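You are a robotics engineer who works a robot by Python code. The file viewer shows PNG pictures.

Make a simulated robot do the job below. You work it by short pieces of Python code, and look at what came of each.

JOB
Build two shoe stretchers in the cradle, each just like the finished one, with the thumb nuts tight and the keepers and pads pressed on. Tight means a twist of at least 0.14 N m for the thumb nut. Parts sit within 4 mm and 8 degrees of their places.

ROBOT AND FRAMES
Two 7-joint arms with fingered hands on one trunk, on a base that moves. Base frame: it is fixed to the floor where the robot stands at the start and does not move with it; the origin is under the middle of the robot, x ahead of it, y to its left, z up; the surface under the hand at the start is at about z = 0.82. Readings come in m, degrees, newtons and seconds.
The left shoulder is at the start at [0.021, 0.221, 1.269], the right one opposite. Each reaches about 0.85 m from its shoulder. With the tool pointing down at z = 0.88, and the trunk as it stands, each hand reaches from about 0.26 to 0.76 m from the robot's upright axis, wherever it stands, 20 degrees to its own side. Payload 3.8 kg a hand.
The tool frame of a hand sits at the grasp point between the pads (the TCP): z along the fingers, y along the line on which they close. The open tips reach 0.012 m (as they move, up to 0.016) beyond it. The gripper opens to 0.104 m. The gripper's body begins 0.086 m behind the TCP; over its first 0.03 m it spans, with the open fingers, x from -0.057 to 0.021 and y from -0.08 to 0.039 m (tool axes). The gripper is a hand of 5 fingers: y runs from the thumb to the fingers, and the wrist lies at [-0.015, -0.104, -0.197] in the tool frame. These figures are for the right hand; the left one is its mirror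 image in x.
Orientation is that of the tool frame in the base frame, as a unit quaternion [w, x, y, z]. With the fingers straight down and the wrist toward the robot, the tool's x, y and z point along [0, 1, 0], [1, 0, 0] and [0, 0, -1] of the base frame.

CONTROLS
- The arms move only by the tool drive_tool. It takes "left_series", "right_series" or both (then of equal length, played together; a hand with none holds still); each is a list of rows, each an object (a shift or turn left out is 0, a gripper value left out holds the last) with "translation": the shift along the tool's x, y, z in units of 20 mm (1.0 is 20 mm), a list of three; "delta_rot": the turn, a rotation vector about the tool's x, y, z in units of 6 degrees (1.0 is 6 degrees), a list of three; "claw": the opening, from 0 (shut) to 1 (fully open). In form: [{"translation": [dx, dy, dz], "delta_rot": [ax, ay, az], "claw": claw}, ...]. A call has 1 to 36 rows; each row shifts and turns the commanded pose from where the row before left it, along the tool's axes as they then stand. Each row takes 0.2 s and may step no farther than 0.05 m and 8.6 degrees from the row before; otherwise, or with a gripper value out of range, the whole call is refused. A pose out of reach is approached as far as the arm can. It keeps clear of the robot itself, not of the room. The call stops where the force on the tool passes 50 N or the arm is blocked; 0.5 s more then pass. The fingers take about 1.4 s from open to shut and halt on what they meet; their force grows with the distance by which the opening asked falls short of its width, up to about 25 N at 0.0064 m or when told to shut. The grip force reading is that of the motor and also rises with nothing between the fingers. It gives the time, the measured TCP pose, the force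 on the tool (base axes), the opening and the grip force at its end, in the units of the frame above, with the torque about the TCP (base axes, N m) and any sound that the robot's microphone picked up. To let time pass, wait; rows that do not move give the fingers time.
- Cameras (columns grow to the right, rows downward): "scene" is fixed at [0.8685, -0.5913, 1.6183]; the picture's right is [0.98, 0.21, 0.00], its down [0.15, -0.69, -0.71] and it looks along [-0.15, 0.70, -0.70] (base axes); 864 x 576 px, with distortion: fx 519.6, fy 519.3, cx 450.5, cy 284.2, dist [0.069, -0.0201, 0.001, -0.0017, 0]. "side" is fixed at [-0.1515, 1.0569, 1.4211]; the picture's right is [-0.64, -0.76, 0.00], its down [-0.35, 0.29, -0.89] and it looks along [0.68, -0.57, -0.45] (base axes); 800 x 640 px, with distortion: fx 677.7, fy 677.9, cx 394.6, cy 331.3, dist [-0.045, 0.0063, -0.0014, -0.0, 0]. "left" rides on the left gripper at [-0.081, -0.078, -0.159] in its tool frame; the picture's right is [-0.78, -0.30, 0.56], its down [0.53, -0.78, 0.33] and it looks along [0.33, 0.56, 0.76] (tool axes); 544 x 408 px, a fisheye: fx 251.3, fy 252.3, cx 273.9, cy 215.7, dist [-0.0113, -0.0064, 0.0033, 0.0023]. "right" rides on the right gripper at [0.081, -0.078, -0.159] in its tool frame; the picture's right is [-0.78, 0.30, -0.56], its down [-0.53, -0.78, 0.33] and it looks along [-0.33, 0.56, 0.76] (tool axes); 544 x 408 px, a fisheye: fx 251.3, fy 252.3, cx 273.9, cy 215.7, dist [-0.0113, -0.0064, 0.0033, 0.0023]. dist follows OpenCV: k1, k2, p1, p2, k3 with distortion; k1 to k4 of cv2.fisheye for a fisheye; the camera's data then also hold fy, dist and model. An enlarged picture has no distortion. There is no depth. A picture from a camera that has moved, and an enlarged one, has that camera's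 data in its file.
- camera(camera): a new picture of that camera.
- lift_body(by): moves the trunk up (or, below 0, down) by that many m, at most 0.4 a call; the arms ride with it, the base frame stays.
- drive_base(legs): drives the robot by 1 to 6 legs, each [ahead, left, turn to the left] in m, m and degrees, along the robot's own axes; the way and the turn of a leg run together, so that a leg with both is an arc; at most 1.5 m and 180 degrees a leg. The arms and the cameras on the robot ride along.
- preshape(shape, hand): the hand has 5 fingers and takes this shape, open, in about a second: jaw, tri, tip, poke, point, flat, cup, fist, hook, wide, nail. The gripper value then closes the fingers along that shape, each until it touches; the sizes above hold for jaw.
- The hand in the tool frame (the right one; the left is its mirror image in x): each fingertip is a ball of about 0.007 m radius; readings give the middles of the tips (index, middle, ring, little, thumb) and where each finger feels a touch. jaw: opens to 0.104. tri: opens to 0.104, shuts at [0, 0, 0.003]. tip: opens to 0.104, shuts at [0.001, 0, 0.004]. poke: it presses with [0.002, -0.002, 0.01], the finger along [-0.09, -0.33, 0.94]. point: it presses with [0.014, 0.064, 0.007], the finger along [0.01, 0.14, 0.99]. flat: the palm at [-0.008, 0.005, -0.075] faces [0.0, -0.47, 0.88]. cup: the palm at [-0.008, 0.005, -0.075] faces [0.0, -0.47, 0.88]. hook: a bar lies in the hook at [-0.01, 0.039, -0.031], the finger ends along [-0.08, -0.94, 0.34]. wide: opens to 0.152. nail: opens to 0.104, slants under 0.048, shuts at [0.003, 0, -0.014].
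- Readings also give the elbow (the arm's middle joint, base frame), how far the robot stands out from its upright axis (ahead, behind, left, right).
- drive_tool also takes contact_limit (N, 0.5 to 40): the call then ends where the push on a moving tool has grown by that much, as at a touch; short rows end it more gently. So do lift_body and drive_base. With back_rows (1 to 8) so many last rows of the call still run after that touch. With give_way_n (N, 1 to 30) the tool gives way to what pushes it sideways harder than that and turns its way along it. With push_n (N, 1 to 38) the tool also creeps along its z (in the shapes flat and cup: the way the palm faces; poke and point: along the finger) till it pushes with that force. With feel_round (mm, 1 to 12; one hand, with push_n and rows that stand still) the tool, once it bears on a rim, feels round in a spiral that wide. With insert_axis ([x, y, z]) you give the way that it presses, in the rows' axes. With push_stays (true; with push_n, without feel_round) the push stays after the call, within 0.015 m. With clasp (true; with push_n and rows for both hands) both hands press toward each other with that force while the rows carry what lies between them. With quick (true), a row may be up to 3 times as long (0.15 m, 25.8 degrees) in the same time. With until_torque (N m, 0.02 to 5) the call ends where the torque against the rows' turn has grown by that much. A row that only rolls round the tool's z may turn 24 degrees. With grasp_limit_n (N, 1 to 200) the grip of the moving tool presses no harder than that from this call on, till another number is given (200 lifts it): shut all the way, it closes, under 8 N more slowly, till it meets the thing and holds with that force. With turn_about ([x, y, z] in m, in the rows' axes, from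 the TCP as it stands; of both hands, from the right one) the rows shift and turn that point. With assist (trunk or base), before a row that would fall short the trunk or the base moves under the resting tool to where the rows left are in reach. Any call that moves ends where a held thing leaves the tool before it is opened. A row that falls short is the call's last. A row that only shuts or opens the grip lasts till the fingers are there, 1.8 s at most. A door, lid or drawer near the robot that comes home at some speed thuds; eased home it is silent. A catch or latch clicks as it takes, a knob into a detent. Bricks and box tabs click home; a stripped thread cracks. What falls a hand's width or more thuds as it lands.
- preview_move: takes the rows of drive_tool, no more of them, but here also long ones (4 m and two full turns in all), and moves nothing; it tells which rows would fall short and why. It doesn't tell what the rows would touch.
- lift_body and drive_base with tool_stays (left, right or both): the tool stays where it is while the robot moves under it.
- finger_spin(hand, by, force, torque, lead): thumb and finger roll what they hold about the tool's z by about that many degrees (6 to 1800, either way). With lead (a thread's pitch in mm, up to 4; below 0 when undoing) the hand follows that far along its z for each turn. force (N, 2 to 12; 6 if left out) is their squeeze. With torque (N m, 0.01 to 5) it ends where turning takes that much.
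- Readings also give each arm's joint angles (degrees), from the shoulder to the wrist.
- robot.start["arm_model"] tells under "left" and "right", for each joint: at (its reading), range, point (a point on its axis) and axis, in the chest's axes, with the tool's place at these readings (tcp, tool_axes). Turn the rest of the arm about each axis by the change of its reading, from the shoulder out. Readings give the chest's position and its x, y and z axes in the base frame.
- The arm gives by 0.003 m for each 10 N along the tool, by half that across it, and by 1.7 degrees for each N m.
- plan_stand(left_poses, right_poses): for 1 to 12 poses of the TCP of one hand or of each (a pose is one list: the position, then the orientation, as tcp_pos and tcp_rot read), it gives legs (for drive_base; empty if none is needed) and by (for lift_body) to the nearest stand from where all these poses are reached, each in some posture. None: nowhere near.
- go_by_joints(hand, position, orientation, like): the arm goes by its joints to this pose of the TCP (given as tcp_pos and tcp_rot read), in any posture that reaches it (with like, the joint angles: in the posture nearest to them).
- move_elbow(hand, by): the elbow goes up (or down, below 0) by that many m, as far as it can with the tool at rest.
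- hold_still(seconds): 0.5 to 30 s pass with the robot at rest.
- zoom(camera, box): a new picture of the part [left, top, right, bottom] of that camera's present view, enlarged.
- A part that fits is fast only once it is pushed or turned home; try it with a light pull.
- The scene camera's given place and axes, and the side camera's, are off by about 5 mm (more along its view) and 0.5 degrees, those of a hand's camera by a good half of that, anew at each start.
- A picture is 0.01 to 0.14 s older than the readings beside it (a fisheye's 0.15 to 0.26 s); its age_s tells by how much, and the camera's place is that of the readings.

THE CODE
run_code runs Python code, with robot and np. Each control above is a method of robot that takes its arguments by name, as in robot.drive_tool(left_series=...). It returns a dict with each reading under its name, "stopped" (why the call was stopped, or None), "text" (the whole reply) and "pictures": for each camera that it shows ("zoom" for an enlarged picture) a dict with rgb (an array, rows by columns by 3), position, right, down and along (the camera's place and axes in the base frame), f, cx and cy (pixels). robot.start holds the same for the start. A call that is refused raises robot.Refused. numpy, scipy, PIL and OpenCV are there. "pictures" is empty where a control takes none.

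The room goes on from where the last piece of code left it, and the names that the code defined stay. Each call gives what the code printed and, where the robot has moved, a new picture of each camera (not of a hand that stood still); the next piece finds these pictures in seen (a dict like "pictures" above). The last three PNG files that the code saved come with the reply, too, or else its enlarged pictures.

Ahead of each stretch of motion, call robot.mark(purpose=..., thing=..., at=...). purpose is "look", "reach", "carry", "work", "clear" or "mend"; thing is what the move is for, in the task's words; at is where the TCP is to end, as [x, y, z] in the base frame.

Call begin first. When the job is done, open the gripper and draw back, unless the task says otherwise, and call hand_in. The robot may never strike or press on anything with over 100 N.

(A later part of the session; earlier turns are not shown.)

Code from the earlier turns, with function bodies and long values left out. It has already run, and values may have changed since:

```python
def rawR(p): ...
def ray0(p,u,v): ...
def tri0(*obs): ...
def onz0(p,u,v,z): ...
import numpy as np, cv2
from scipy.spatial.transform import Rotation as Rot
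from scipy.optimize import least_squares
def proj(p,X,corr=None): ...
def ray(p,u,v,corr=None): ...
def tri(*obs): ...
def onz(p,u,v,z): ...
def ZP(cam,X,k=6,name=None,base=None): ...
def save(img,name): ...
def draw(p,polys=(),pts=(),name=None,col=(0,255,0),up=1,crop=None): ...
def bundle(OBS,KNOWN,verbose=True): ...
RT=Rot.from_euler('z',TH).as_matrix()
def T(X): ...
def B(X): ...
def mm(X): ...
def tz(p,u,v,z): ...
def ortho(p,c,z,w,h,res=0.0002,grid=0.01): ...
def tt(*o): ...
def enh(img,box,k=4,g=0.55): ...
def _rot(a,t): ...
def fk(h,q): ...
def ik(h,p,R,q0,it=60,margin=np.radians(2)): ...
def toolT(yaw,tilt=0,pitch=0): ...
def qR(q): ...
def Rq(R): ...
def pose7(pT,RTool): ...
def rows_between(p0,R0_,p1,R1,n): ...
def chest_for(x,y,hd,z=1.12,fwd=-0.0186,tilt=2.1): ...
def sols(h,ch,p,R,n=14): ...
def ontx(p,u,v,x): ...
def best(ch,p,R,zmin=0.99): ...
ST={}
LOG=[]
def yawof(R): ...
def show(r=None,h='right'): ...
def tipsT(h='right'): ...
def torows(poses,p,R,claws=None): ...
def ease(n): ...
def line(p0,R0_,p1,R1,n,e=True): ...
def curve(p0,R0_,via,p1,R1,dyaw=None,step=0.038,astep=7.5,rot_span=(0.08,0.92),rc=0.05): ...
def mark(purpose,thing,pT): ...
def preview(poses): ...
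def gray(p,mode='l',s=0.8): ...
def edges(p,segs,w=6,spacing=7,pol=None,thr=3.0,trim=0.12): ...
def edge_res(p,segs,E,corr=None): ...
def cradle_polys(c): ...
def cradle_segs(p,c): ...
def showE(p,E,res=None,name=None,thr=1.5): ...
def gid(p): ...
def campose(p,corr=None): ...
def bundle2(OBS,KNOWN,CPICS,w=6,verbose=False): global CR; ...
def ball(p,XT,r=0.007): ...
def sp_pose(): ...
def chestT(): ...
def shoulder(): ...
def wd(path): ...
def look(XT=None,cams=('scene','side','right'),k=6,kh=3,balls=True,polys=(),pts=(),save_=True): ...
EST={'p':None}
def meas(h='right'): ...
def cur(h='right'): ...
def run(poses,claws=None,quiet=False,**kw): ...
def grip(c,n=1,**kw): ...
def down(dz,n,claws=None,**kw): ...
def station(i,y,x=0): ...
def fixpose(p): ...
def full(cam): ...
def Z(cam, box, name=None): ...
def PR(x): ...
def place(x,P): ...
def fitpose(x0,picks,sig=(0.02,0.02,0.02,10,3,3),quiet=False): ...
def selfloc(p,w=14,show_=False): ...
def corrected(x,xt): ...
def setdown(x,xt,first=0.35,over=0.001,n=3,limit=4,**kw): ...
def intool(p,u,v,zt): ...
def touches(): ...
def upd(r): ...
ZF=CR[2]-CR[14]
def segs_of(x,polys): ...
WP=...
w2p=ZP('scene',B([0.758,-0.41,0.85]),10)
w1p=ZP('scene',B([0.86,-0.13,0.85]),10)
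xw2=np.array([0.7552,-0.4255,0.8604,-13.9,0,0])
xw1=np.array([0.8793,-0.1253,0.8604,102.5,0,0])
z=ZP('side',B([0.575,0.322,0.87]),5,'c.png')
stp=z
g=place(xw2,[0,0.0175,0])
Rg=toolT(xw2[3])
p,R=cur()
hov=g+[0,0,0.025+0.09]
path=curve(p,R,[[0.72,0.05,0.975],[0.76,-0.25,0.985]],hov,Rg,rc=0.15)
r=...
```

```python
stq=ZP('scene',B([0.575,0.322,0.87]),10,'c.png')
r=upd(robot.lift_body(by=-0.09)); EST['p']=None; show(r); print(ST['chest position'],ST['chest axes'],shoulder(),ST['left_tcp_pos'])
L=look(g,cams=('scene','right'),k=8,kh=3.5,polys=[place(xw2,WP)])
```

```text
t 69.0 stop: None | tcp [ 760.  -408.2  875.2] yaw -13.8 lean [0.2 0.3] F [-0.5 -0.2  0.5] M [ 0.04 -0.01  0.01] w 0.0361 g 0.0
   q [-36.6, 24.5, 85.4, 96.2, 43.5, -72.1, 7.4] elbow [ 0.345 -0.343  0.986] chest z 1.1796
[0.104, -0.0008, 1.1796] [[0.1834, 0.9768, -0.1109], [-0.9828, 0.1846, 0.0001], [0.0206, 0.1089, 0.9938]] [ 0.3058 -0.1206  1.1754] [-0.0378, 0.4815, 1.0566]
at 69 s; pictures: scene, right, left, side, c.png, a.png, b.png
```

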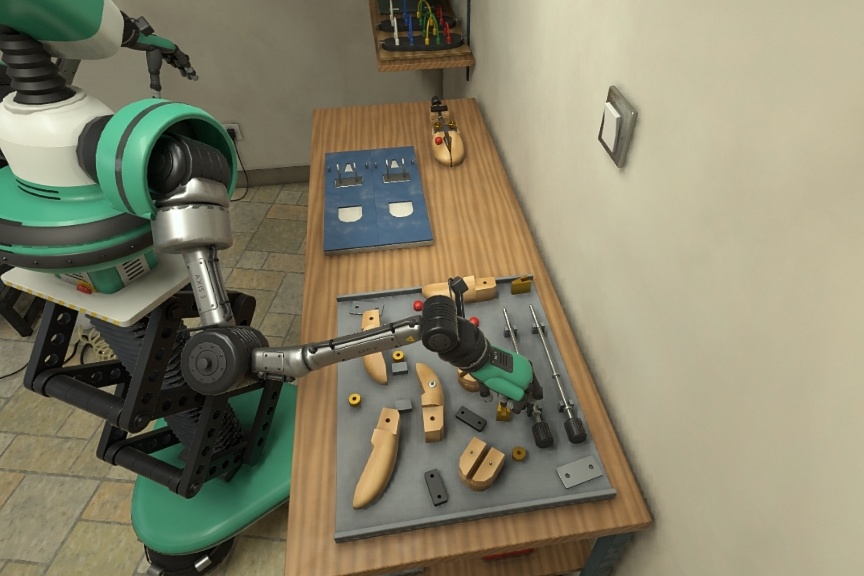

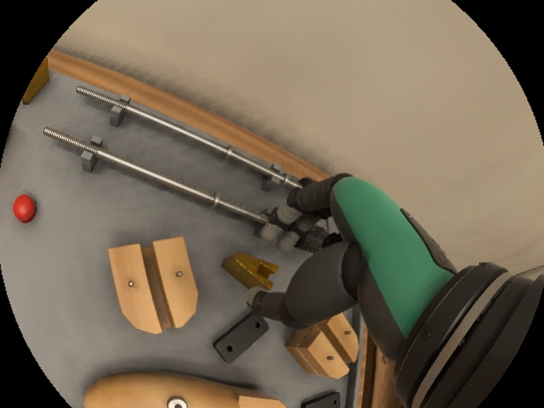

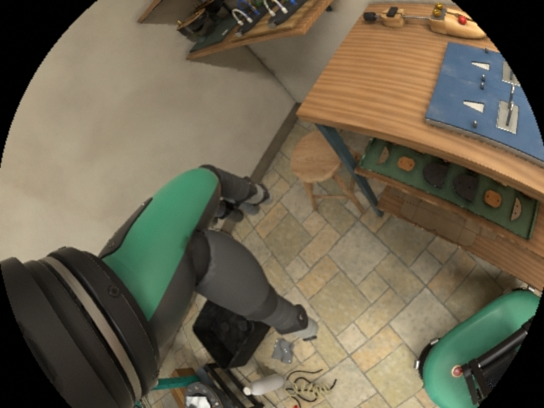

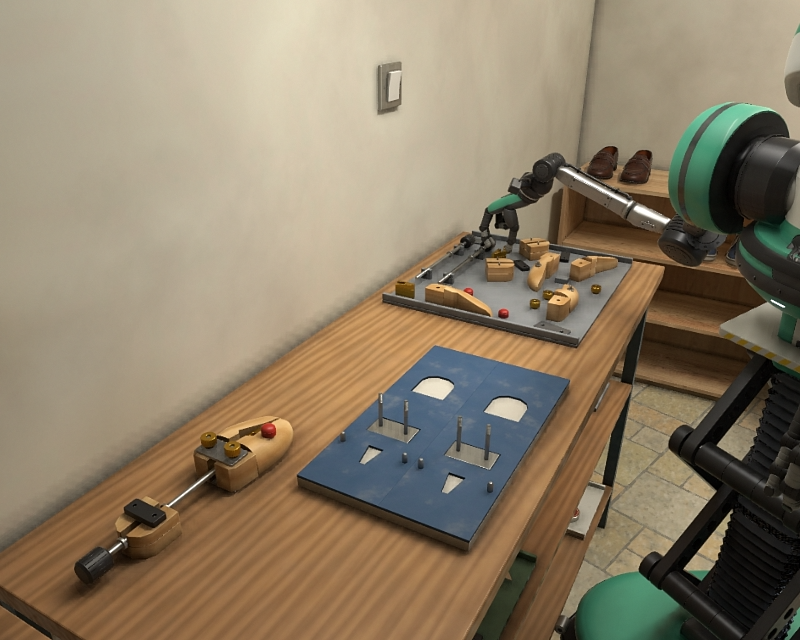

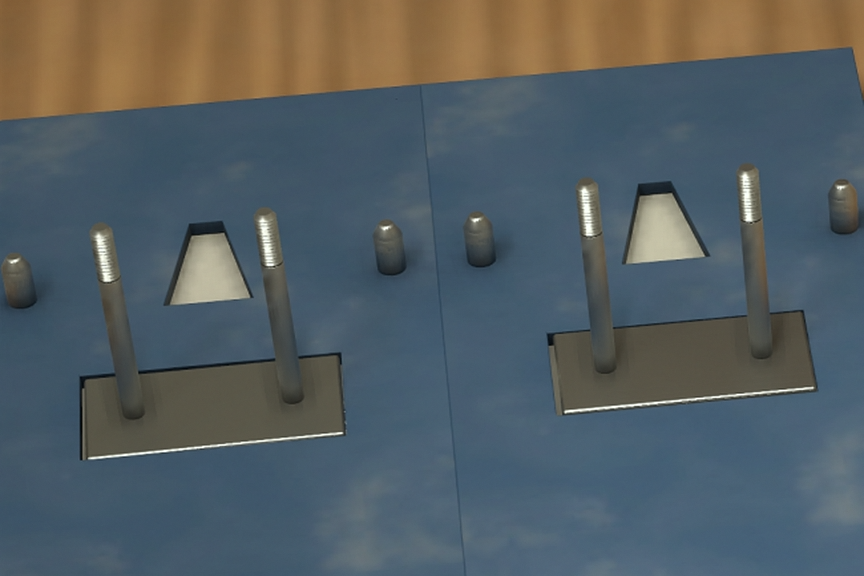

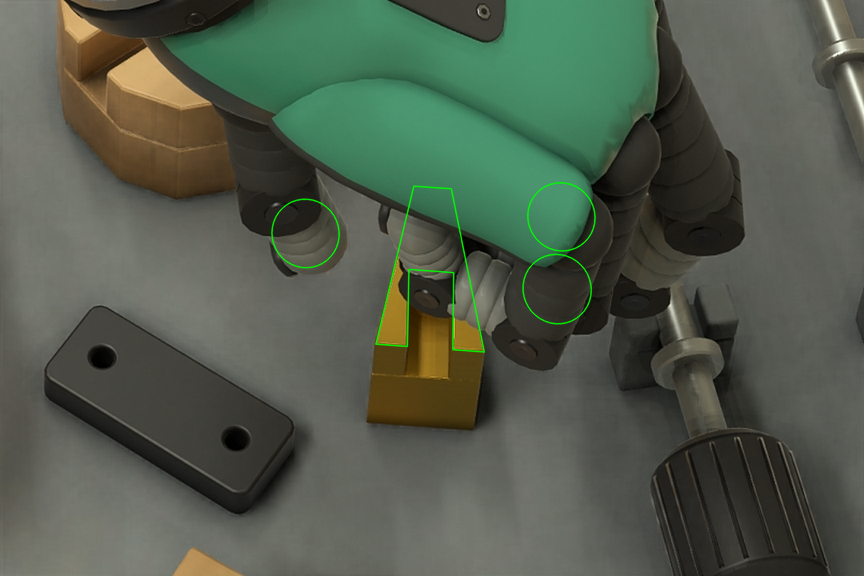

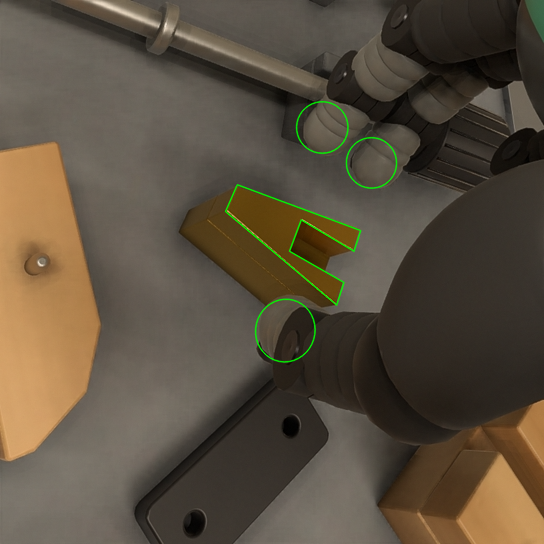

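```python
STUD=np.array([T(tri((stq,*a),(stp,*b))[0]) for a,b in [((101,229),(678,324)),((264,213),(533,282)),((587,183),(265,202)),((748,169),(137,164))]]); print(mm(STUD))
p,R=cur(); r=run(line(p,R,g,Rg,3),quiet=True)
r=grip(0,grasp_limit_n=12); print(mm(ST['right_fingertips']))
z0=ZP('right',B(g),5,'a.png')
if ST['right_grasp_force']>7:
    tgtw=np.array([*station(1,0.0512+0.0175),0.8535+0.0082])
    mark('carry','first wedge',tgtw)
    p,R=cur(); r=run([(p+[0,0,0.004],R),(p+[0,0,0.011],R),(p+[0,0,0.02],R)])
    z1_=Z('right',[0,0,10,10]) if 0 else ZP('right',B(cur()[0]),5,'b.png')
```

```text
[[492.6 321.6 896.6]
 [534.6 322.5 896.7]
 [618.  322.9 896.7]
 [660.1 323.  896.6]]
t 71.2 stop: None | tcp [ 759.1 -409.1  853.6] yaw -14.2 lean [-0.2 -0.3] F [0.5 0.4 0.8] M [ 0.03  0.01 -0.01] w 0.0156 g 5.6
   q [-35.4, 23.0, 83.1, 95.4, 41.5, -69.0, 7.5] elbow [ 0.337 -0.337  0.976] chest z 1.1796
   > right_mean force: [0.06, -0.12, 0.07]
   > right_touch: [[0.0082, 0.0062, 0.0044], -, -, -, [-0.002, -0.0088, 0.0034]]
   > right joints allow a turn about the tool's z of: [100.0, -100.0]
[[  9.2  11.6   4.1]
 [ -8.8  16.7   3.2]
 [-24.6  -7.3 -55.1]
 [-35.9  -7.7 -61.8]
 [ -0.1 -16.4   2.9]]
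at 71 s; pictures: scene, right, side, a.png
```

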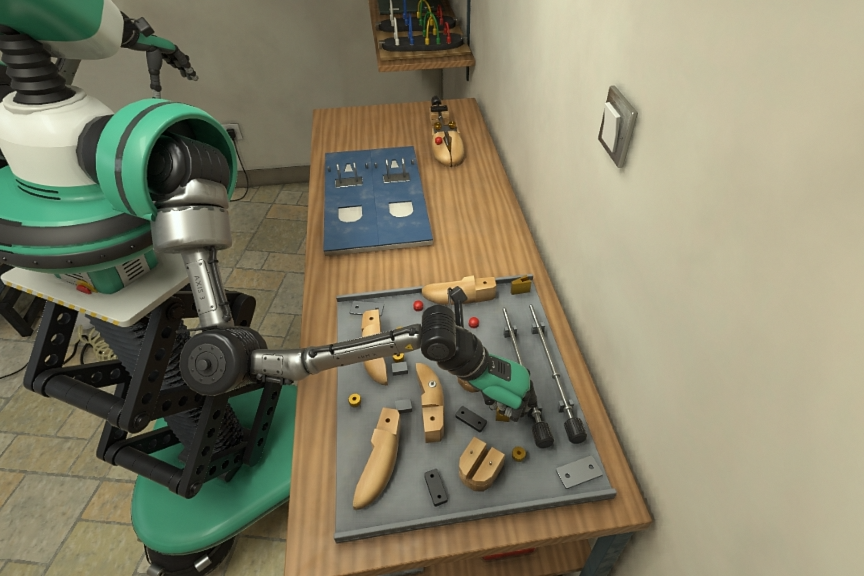

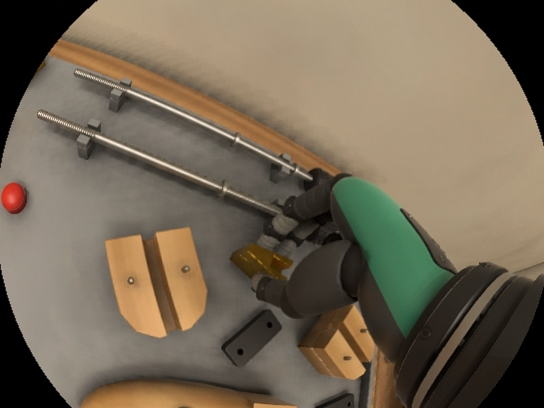

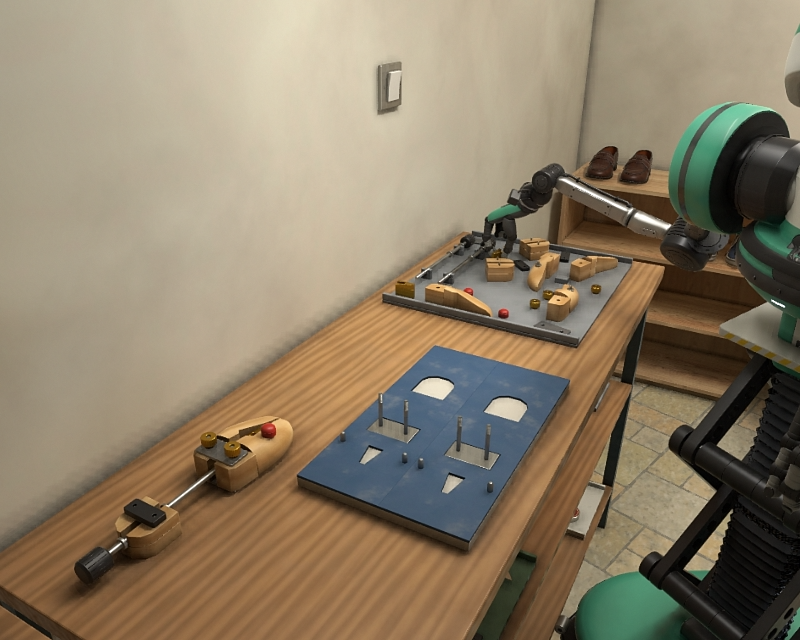

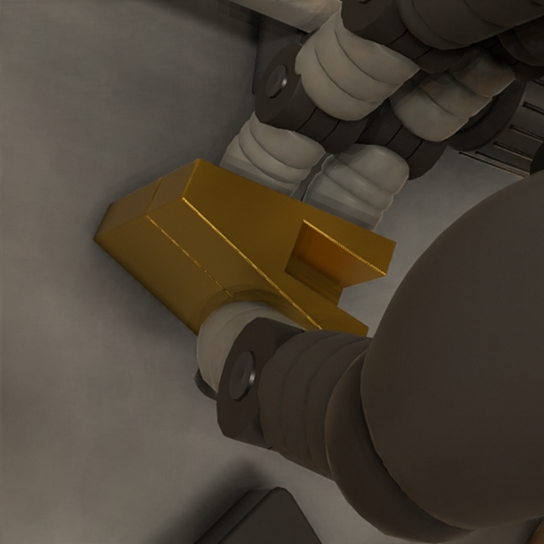

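```python
r=grip(0,n=3,grasp_limit_n=12); print(mm(ST['right_fingertips']))
z0=ZP('right',B(g),5,'a.png')
```

```text
t 72.3 stop: None | tcp [ 758.9 -409.2  853.5] yaw -14.2 lean [-0.2 -0.3] F [-0.7  0.4  0.1] M [-0.04  0.01  0.04] w 0.0129 g 9.8
   q [-35.4, 23.0, 83.1, 95.4, 41.4, -69.0, 7.5] elbow [ 0.337 -0.337  0.976] chest z 1.1796
   > right_mean force: [0.2, 0.06, 0.3]
   > right_touch: [[0.0081, 0.0069, 0.0045], [-0.0083, 0.0097, 0.0043], -, -, [-0.0014, -0.0079, 0.0031]]
   > right joints allow a turn about the tool's z of: [100.0, -100.0]
[[  9.2  11.6   4.1]
 [ -8.2  14.6   4.5]
 [-24.4  -5.7 -63.8]
 [-35.9  -6.9 -68.5]
 [ -0.2 -13.9   3. ]]
at 72 s; pictures: scene, side, a.png
```

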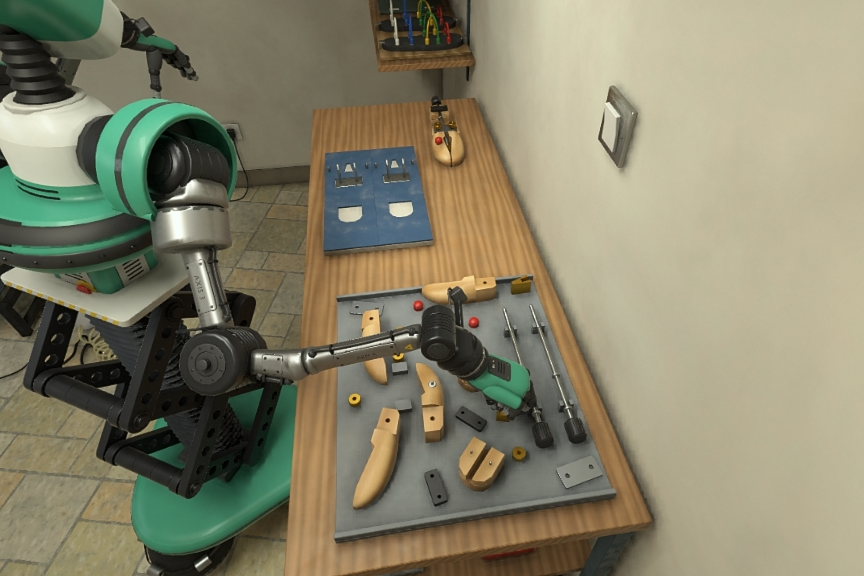

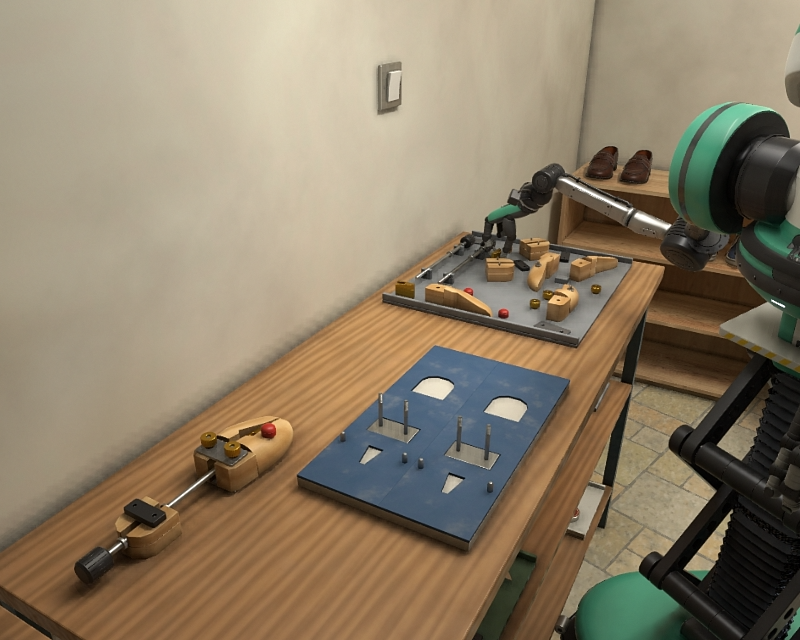

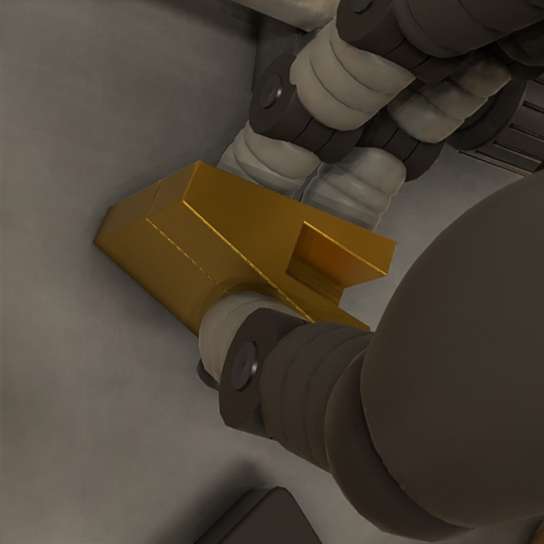

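```python
tgtw=np.array([*station(1,0.0512+0.0175),0.8535+0.0082])
mark('carry','first wedge',tgtw)
w0=ST['right_gripper_width']
p,R=cur(); r=run([(p+[0,0,0.005],R),(p+[0,0,0.014],R),(p+[0,0,0.026],R)])
z1_=ZP('right',B(cur()[0]),5,'c.png')
if not r['stopped'] and abs(ST['right_gripper_width']-w0)<0.001:
    p,R=cur(); tgt=tgtw+[0,0,0.012]
    path=curve(p,R,[p+[0,0,0.085],[0.73,0.05,0.975],tgt+[0,0,0.095]],tgt,toolT(0),rc=0.06,step=0.036); print(wd(path))
    r=preview(path)
    if 'every row' in r['text']:
        r=run(path); L=look(tgt-[0,0,0.012],cams=('scene','side'),k=10,balls=False); z1_=ZP('right',B(cur()[0]),5,'c.png')
```

```text
t 73.4 stop: None | tcp [ 758.5 -410.1  879.7] yaw -14.2 lean [-0.2 -0.3] F [ 0.1 -0.4 -1.9] M [-0.   -0.01  0.02] w 0.0138 g 12.4
   q [-36.6, 24.2, 85.6, 97.2, 42.7, -72.3, 8.1] elbow [ 0.341 -0.345  0.989] chest z 1.1797
   > right_touch: [[0.0071, 0.0078, 0.0043], [-0.0104, 0.01, 0.0038], -, -, [-0.0015, -0.008, 0.0025]]
   > right joints allow a turn about the tool's z of: [90.0, -100.0]
[0.45 0.45 0.45 0.44 0.43 0.41 0.4  0.38 0.37 0.35 0.34 0.34 0.33 0.33 0.33 0.33 0.34 0.35 0.36 0.38 0.39 0.4  0.42 0.44 0.46 0.48 0.5  0.51 0.53 0.54 0.55
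 0.55 0.55 0.56]
preview(34): every row is in reach
t 81.0 stop: None | tcp [634.6 391.6 878. ] yaw 0.1 lean [0.4 0.3] F [ 0.2 -0.1 -1.5] M [-0.07  0.01  0.  ] w 0.0138 g 12.0
   q [62.0, 18.4, -44.9, 65.5, 9.2, -97.3, 81.3] elbow [0.496 0.051 1.032] chest z 1.1799
   > right_touch: [[0.0062, 0.0076, 0.0035], [-0.0098, 0.0099, 0.0034], -, -, [-0.001, -0.0081, 0.0038]]
   > right joints allow a turn about the tool's z of: [30.0, -130.0]
at 81 s; pictures: scene, right, side, a.png, b.png, c.png
```

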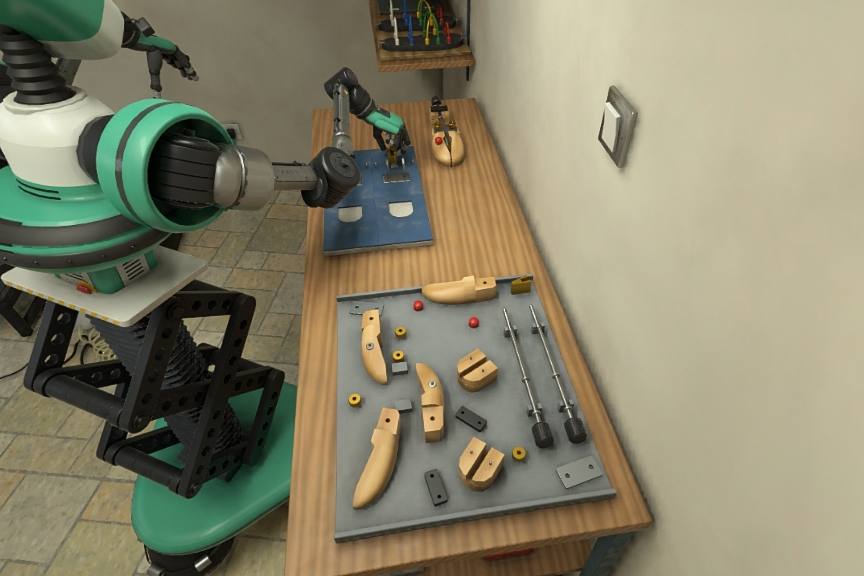

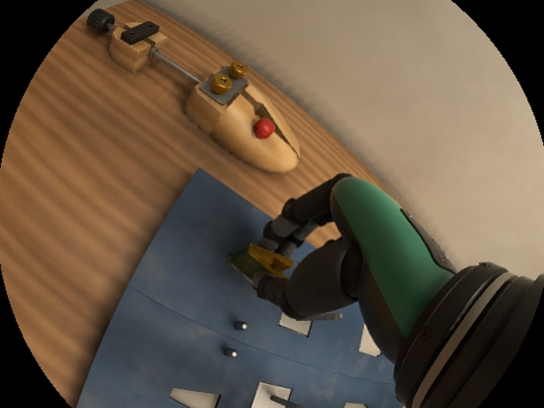

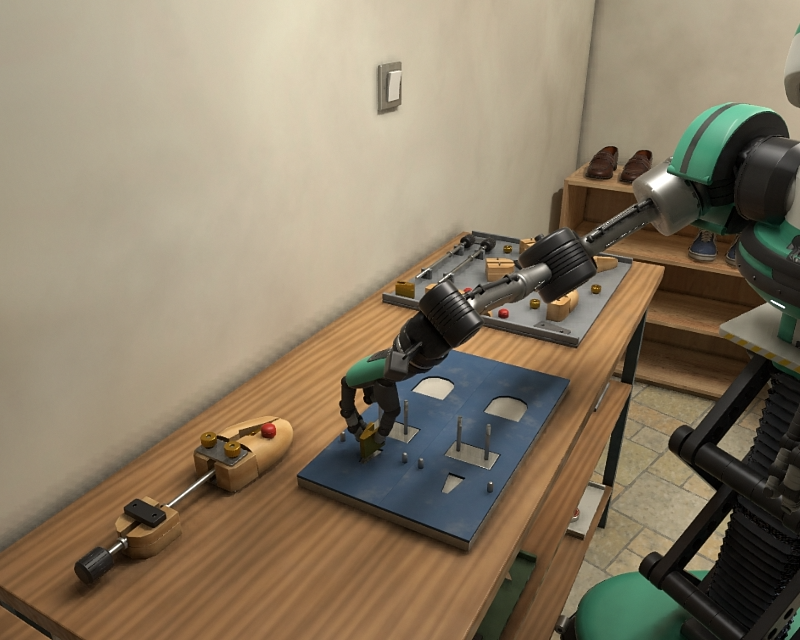

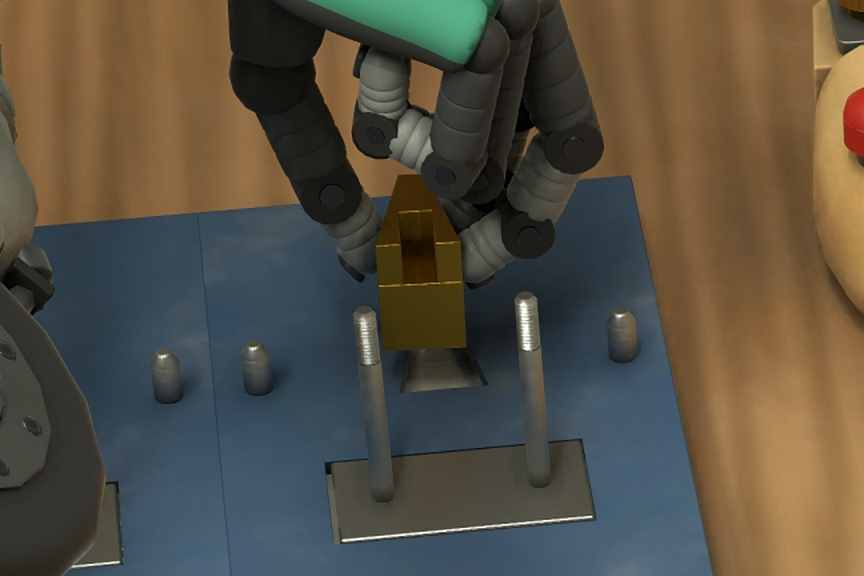

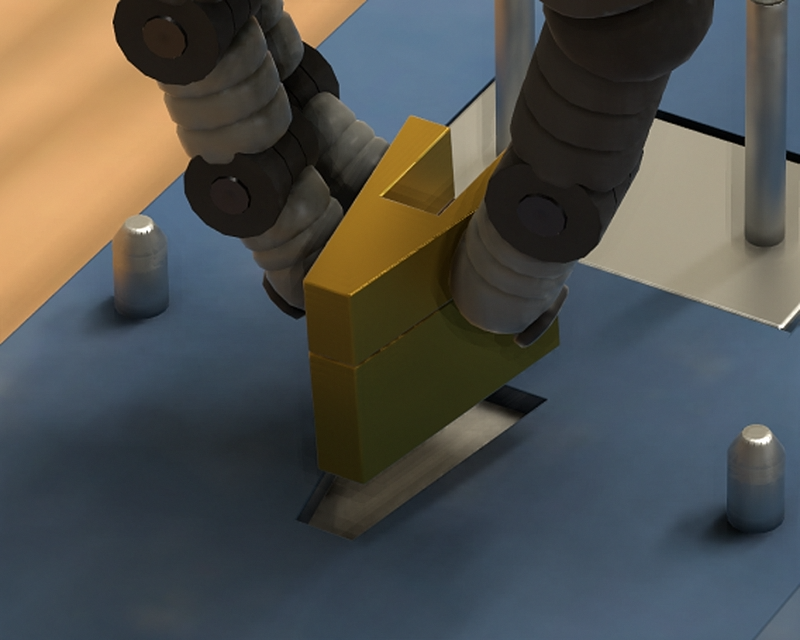

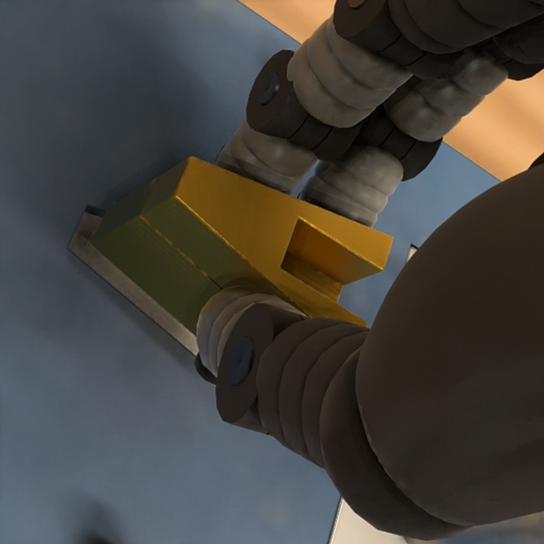

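```python
def cmdpos():
    r=robot.preview_move(right_series=[dict(translation=[0,0,0])]); k=[k for k in r if 'fingertips' in k][0]
    return T(np.array(r[k])).mean(0)-tipsT().mean(0)+cur()[0]
print('cmd',mm(cmdpos()),'read',mm(meas()[0]),'aim',mm(tgt))
H=0.0323
x=fitpose([0.635,0.374,0.885,0,0,0],[(L['scene'],[-0.0112,0,0],376,246),(L['scene'],[0.0112,0,0],461,240),(L['scene'],[-0.0112,0,-H],383,350),(L['scene'],[0.0112,0,-H],467,347),(L['scene'],[-0.004,0.0392,0],399,175),
 (L['side'],[-0.004,0.0392,0],350,296),(L['side'],[0.004,0.0392,0],303,282),(L['side'],[-0.004,0.0392,-H],363,483),(L['side'],[0.004,0.0392,-H],317,468),(L['side'],[0.0112,0,0],411,115),(L['side'],[-0.0112,0,-H],560,345)])
print(LOG[-1]['text'])
```

```text
cmd [634.7 391.1 877.8] read [634.6 391.6 878. ] aim [638.2 391.3 873.7]
pose [634.9 375.7 883.9] [-1.54 -2.24  1.4 ] res [-0.2 -0.5 -1.7  1.2  0.7  2.7 -1.   1.3 -2.9 -0.9  0.3  0.1 -2.6 -2.9  1.7  4.1 -1.5  1.6  0.2 -3.4 -0.8 -1.1]
clock: 81.0
left_tcp_pos: [-0.0368, 0.484, 1.0556]
left_tcp_rot: [-0.001, 0.093, 0.996, -0.001]
left_force: [0.3, -0.2, 0.4]
left_moment: [0.0, -0.04, -0.04]
left_gripper_width: 0.1035
left_grasp_force: 0.0
left_shape: jaw
left_fingertips: [[-0.0065, 0.0586, 0.0034], [0.0115, 0.0587, 0.0041], [0.0285, 0.0601, 0.0], [0.0426, 0.0576, -0.0191], [0.0, -0.0591, 0.0018]]
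left_joint angles: [42.7, 41.9, -12.3, 130.5, 44.2, -111.7, 36.4]
left_elbow: [-0.2655, 0.2655, 1.0126]
right_tcp_pos: [0.4516, 0.5934, 0.878]
right_tcp_rot: [-0.004, 0.565, 0.825, -0.001]
right_force: [0.2, 0.0, -1.5]
right_moment: [-0.07, -0.02, 0.0]
right_gripper_width: 0.0138
right_grasp_force: 12.0
right_shape: tri
right_fingertips: [[0.0083, 0.012, 0.0038], [-0.0096, 0.0149, 0.0032], [-0.025, -0.0039, -0.0666], [-0.0374, -0.0055, -0.0693], [0.0003, -0.0133, 0.0024]]
right_touch: [[0.0062, 0.0076, 0.0035], [-0.0098, 0.0099, 0.0034], -, -, [-0.001, -0.0081, 0.0038]]
right_joint angles: [62.0, 18.4, -44.9, 65.5, 9.2, -97.3, 81.3]
right_elbow: [0.4444, 0.2259, 1.0317]
right joints allow a turn about the tool's z of: [30.0, -130.0]
trunk travel left (down, up): [-0.251, 0.205]
robot x, y, heading: [0.1026, -0.0043, 79.5]
stands out: [0.69, 0.357, 0.489, 0.373]
chest position: [0.1027, -0.0001, 1.1799]
chest axes: [[0.1835, 0.9766, -0.1119], [-0.9828, 0.1846, 0.0], [0.0206, 0.11, 0.9937]]
at 81 s; pictures: scene, side
```

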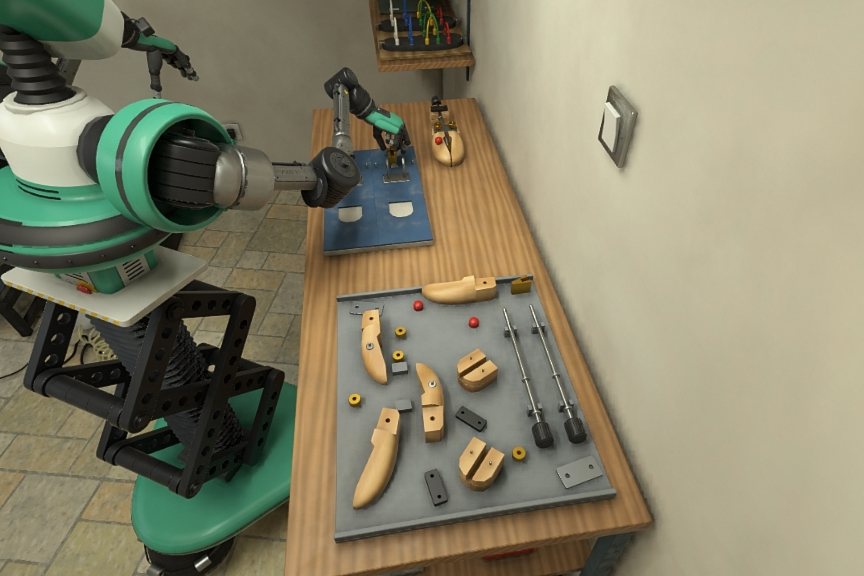

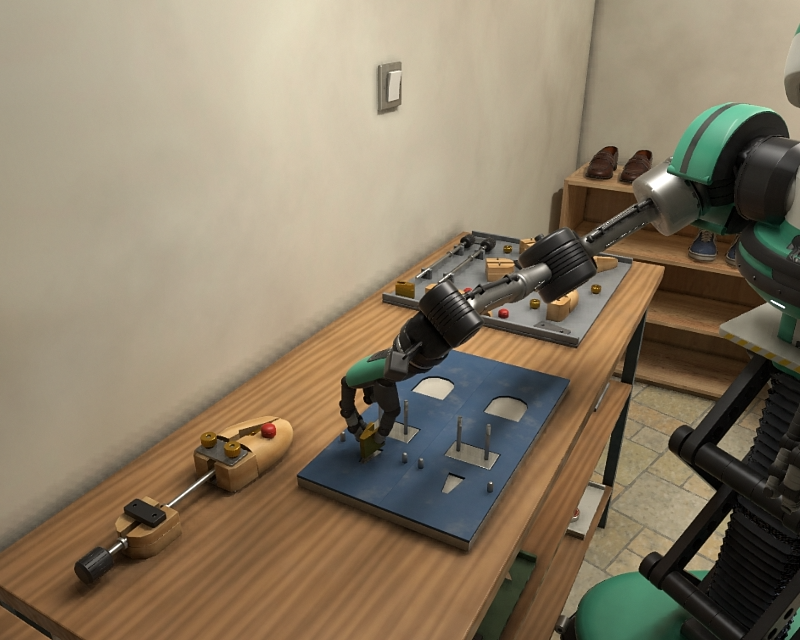

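```python
LIB10=r'''
def rmean(Rs,w=None): return Rot.from_matrix(np.array(Rs)).mean(w).as_matrix()
def meas(h='right'):
    p,R=T(ST[h+'_tcp_pos']), RT.T@qR(ST[h+'_tcp_rot'])
    c,Rc=chestT(); x,Rf,_,_=fk(h,np.radians(ST[h+'_joint angles']))
    return p, rmean([R,Rc@Rf])
def cur(h='right'):
    p,R=meas(h)
    if h=='right':
        if EST['p'] is not None and np.linalg.norm(EST['p']-p)<0.004: p=EST['p'].copy()
        if EST.get('R') is not None and np.degrees(Rot.from_matrix(EST['R'].T@R).magnitude())<1.0: R=EST['R'].copy()
    return p,R
def run(poses,claws=None,quiet=False,**kw):
    p,R=cur(); rows=torows(poses,p,R,claws)
    for i in range(0,len(rows),36):
        r=upd(robot.drive_tool(right_series=rows[i:i+36],**kw))
        if r['stopped']: break
    m,Rm=meas(); c,Rc=poses[-1]; moved=np.linalg.norm(c-p)
    gain=0.15 if moved<0.001 else 0.35 if moved<0.15 else 0.75
    if r['stopped'] or 'push_n' in kw or 'give_way_n' in kw or np.linalg.norm(m-c)>0.004: EST['p']=m
    else: EST['p']=c+gain*(m-c)
    d=np.degrees(Rot.from_matrix(Rc.T@Rm).magnitude())
    EST['R']=Rm if d>0.9 else rmean([Rc,Rm],[0.9,0.1] if moved<0.15 else [0.6,0.4])
    if not quiet or r['stopped']: show(r)
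    return r
def fitdims(x0,d0,picks,dsig,sig=(0.02,0.02,0.02,10,3,3)):
    """picks: (picture, function of dims -> model point, u, v)"""
    z0=np.r_[x0,d0]; sg=np.r_[sig,dsig]
    def res(z): return np.concatenate([proj(p,B(place(z[:6],P(z[6:]))))-[u,v] for p,P,u,v in picks]+[(z-z0)/sg])
    s=least_squares(res,z0,x_scale=sg); print('pose',mm(s.x[:3]),np.round(s.x[3:6],2),'dims',mm(s.x[6:]),'res',np.round(s.fun[:-len(z0)],1)); return s.x[:6],s.x[6:]
'''
open('lib10.py','w').write(LIB10); exec(LIB10)
EST['R']=meas()[1]; show()
sc_,sd_=L['scene'],L['side']
wr=lambda s,z:(lambda d:[s*d[0],0,-z*d[3]]); wt=lambda s,z:(lambda d:[s*d[1],d[2],-z*d[3]])
x,WD=fitdims([0.635,0.374,0.885,0,0,0],[0.0112,0.004,0.0392,0.0323],[(sc_,wr(-1,0),376,246),(sc_,wr(1,0),461,240),(sc_,wr(-1,1),383,350),(sc_,wr(1,1),467,347),(sc_,wt(-1,0),399,175),
 (sd_,wt(-1,0),350,296),(sd_,wt(1,0),303,282),(sd_,wt(-1,1),363,483),(sd_,wt(1,1),317,468),(sd_,wr(1,0),411,115),(sd_,wr(-1,1),560,345)],[0.0005]*4)
def wedge_wire(x,d=None):
    d=WD if d is None else d
    top=np.array([[-d[0],0,0],[-d[1],d[2],0],[d[1],d[2],0],[d[0],0,0],[-d[0],0,0]]); bot=top-[0,0,d[3]]
    return [B(place(x,P)) for P in [top,bot]+[np.array([a,b]) for a,b in zip(top[:4],bot[:4])]]
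draw(sc_,wedge_wire(x),name='a.png',up=2,crop=[300,150,560,420]); draw(sd_,wedge_wire(x),name='b.png')
```

```text
t 81.0 stop: None | tcp [634.6 391.6 878. ] yaw 0.1 lean [0.3 0.3] F [ 0.2 -0.1 -1.5] M [-0.07  0.01  0.  ] w 0.0138 g 12.0
   q [62.0, 18.4, -44.9, 65.5, 9.2, -97.3, 81.3] elbow [0.496 0.051 1.032] chest z 1.1799
pose [634.8 376.  883.6] [-1.71 -2.18  1.36] dims [11.4  3.7 38.7 31.7] res [-1.1  0.1 -1.3  1.8 -0.3  1.1 -0.8 -0.2 -1.6  0.4 -1.   0.5  0.  -1.3 -0.2  0.9  0.5 -0.3 -1.2 -0.6 -0.8 -0.7]
at 81 s; pictures: a.png, b.png
```

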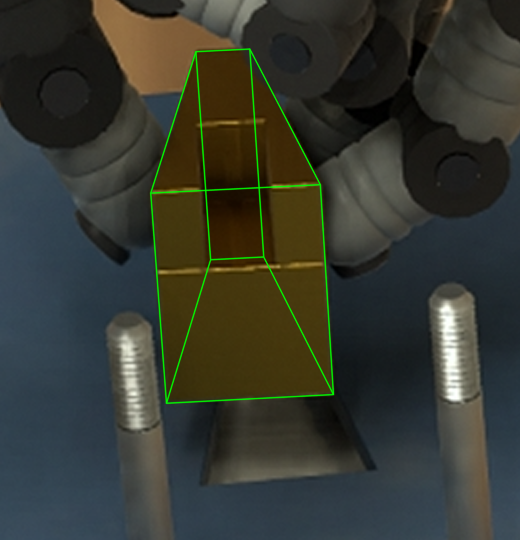

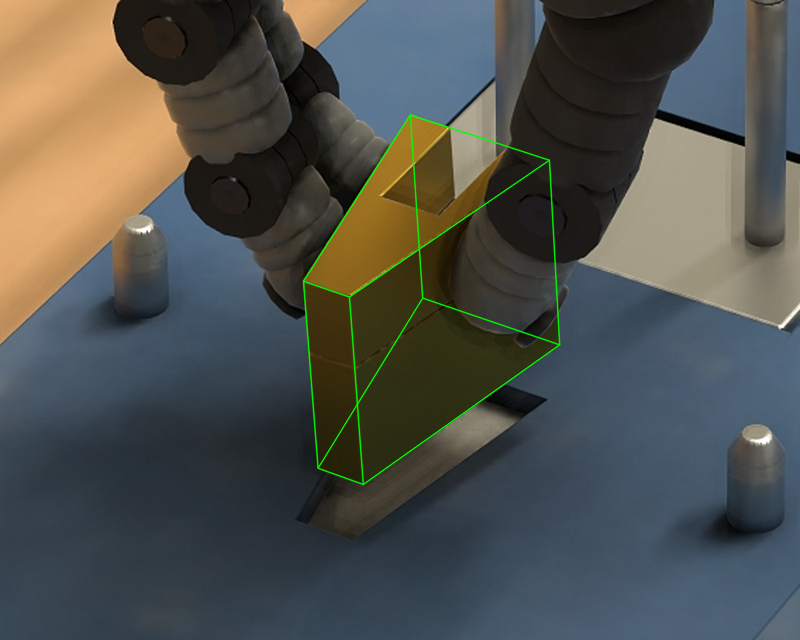

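```python
xt=np.array([*station(1,0.0513),ZF+0.0318,0,0,0])
r=setdown(x,xt,first=0.4,over=0.001,n=3,limit=3)
L=look([*station(1,0.068),0.85],cams=('scene','side'),k=10,balls=False,save_=False)
draw(L['scene'],wedge_wire(xt),name='a.png'); draw(L['side'],wedge_wire(xt),name='b.png')
```

```text
t 82.4 stop: None | tcp [637.5 389.  861.8] yaw 1.9 lean [-1.2  2.4] F [-0.2  1.1  1.1] M [-0.02  0.01  0.01] w 0.0138 g 12.6
   q [58.7, 20.5, -45.2, 69.0, 8.1, -93.9, 82.5] elbow [0.5   0.035 1.019] chest z 1.1799
   > right_touch: [[0.0063, 0.0083, 0.004], [-0.0106, 0.0102, 0.0038], -, -, [-0.0014, -0.0072, 0.0026]]
   > right joints allow a turn about the tool's z of: [40.0, -130.0]
  z over target -2.0 xy [-0.3 -1.8]
at 82 s; pictures: scene, right, side, a.png, b.png
```

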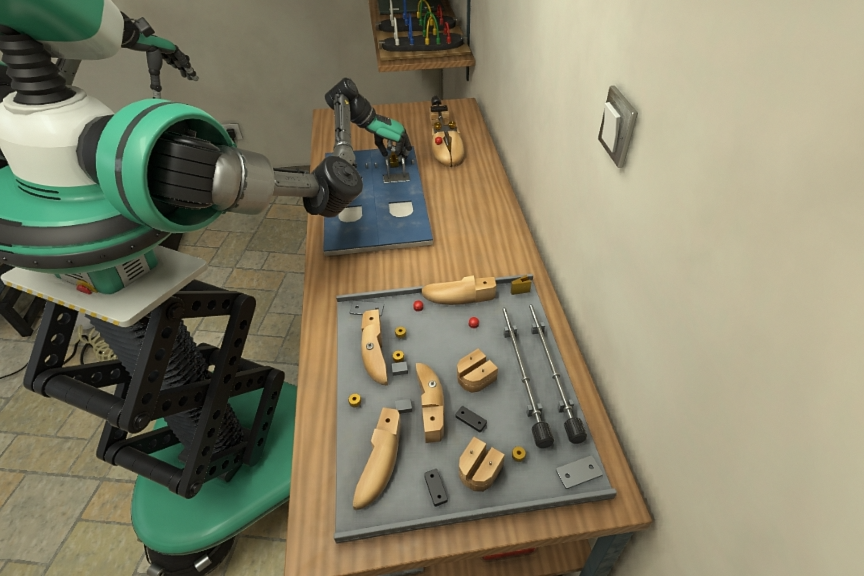

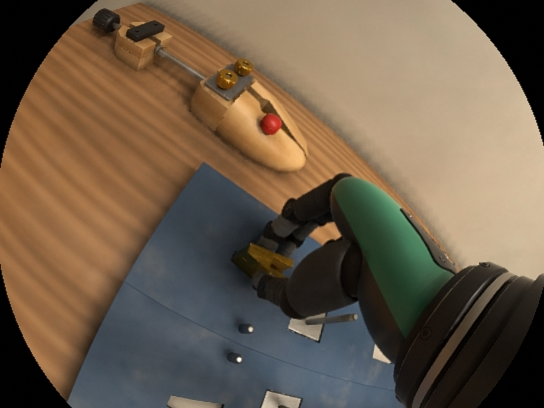

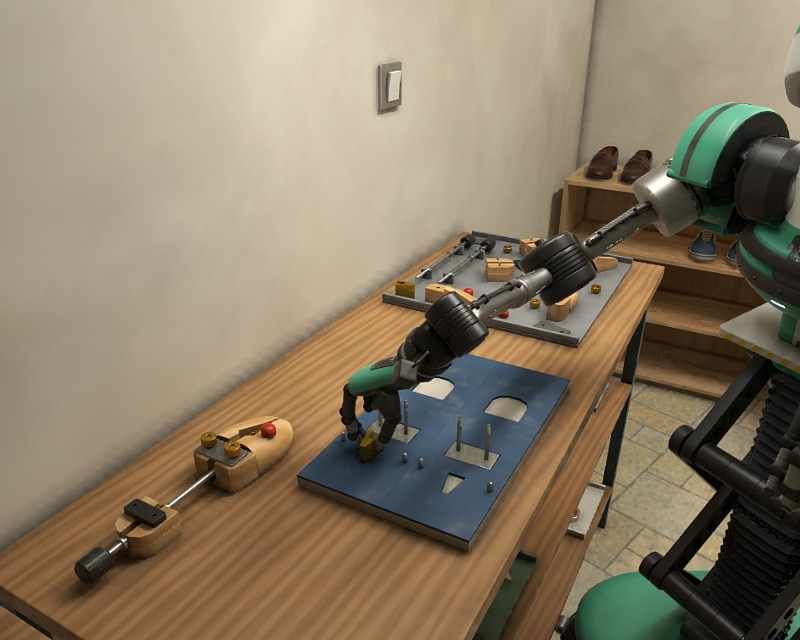

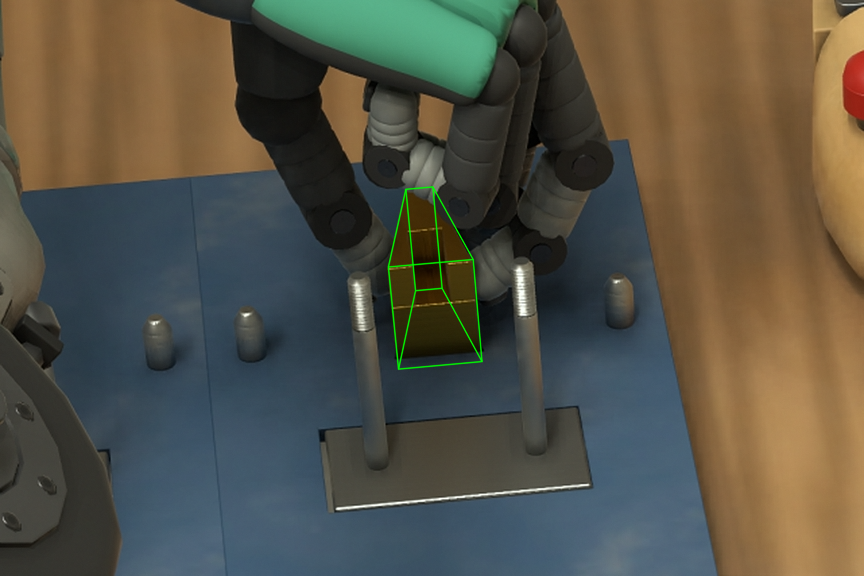

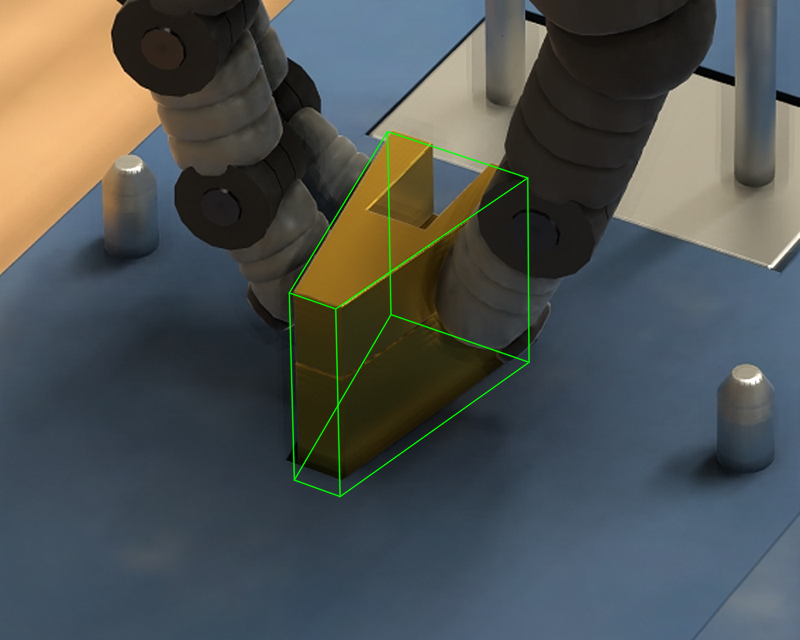

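```python
p,R=cur(); mark('clear','first wedge',p+[0,0,0.07])
r=grip(0.3,quiet=True)
xw1[:2]+=[0.0001,-0.0003]
g=place(xw1,[0,0.0175,0]); g[2]=0.8555; Rg=toolT(xw1[3],-12)
p,R=cur(); hov=g+[0,0,0.025]
path=curve(p,R,[p+[0,0,0.095],[0.76,0.12,0.96],g+[-0.005,0,0.085]],hov,Rg,rc=0.06,rot_span=(0.12,0.88)); print(wd(path))
r=preview(path)
if 'every row' in r['text']:
    mark('reach','second wedge',g); r=run(path); print(mm(hov))
    L=look(g,k=8,kh=3.5,polys=[place(xw1,WP)])
```

```text
[0.54 0.54 0.53 0.52 0.5  0.48 0.46 0.44 0.43 0.42 0.42 0.42 0.43 0.44 0.46 0.48 0.5  0.52 0.54 0.56 0.57 0.57 0.58]
preview(23): every row is in reach
t 89.1 stop: None | tcp [ 863.  -128.4  881.8] yaw 102.5 lean [  0.  -12.1] F [-0.  -0.1 -0.3] M [ 0.01 -0.03  0.01] w 0.0321 g 0.0
   q [55.7, 97.9, -79.7, 56.2, 154.2, -63.6, -111.5] elbow [ 0.551 -0.278  1.189] chest z 1.1807
   > right joints allow a turn about the tool's z of: [90.0, -50.0]
[ 862.3 -129.4  880.5]
at 89 s; pictures: scene, right, side, a.png, b.png, c.png
```

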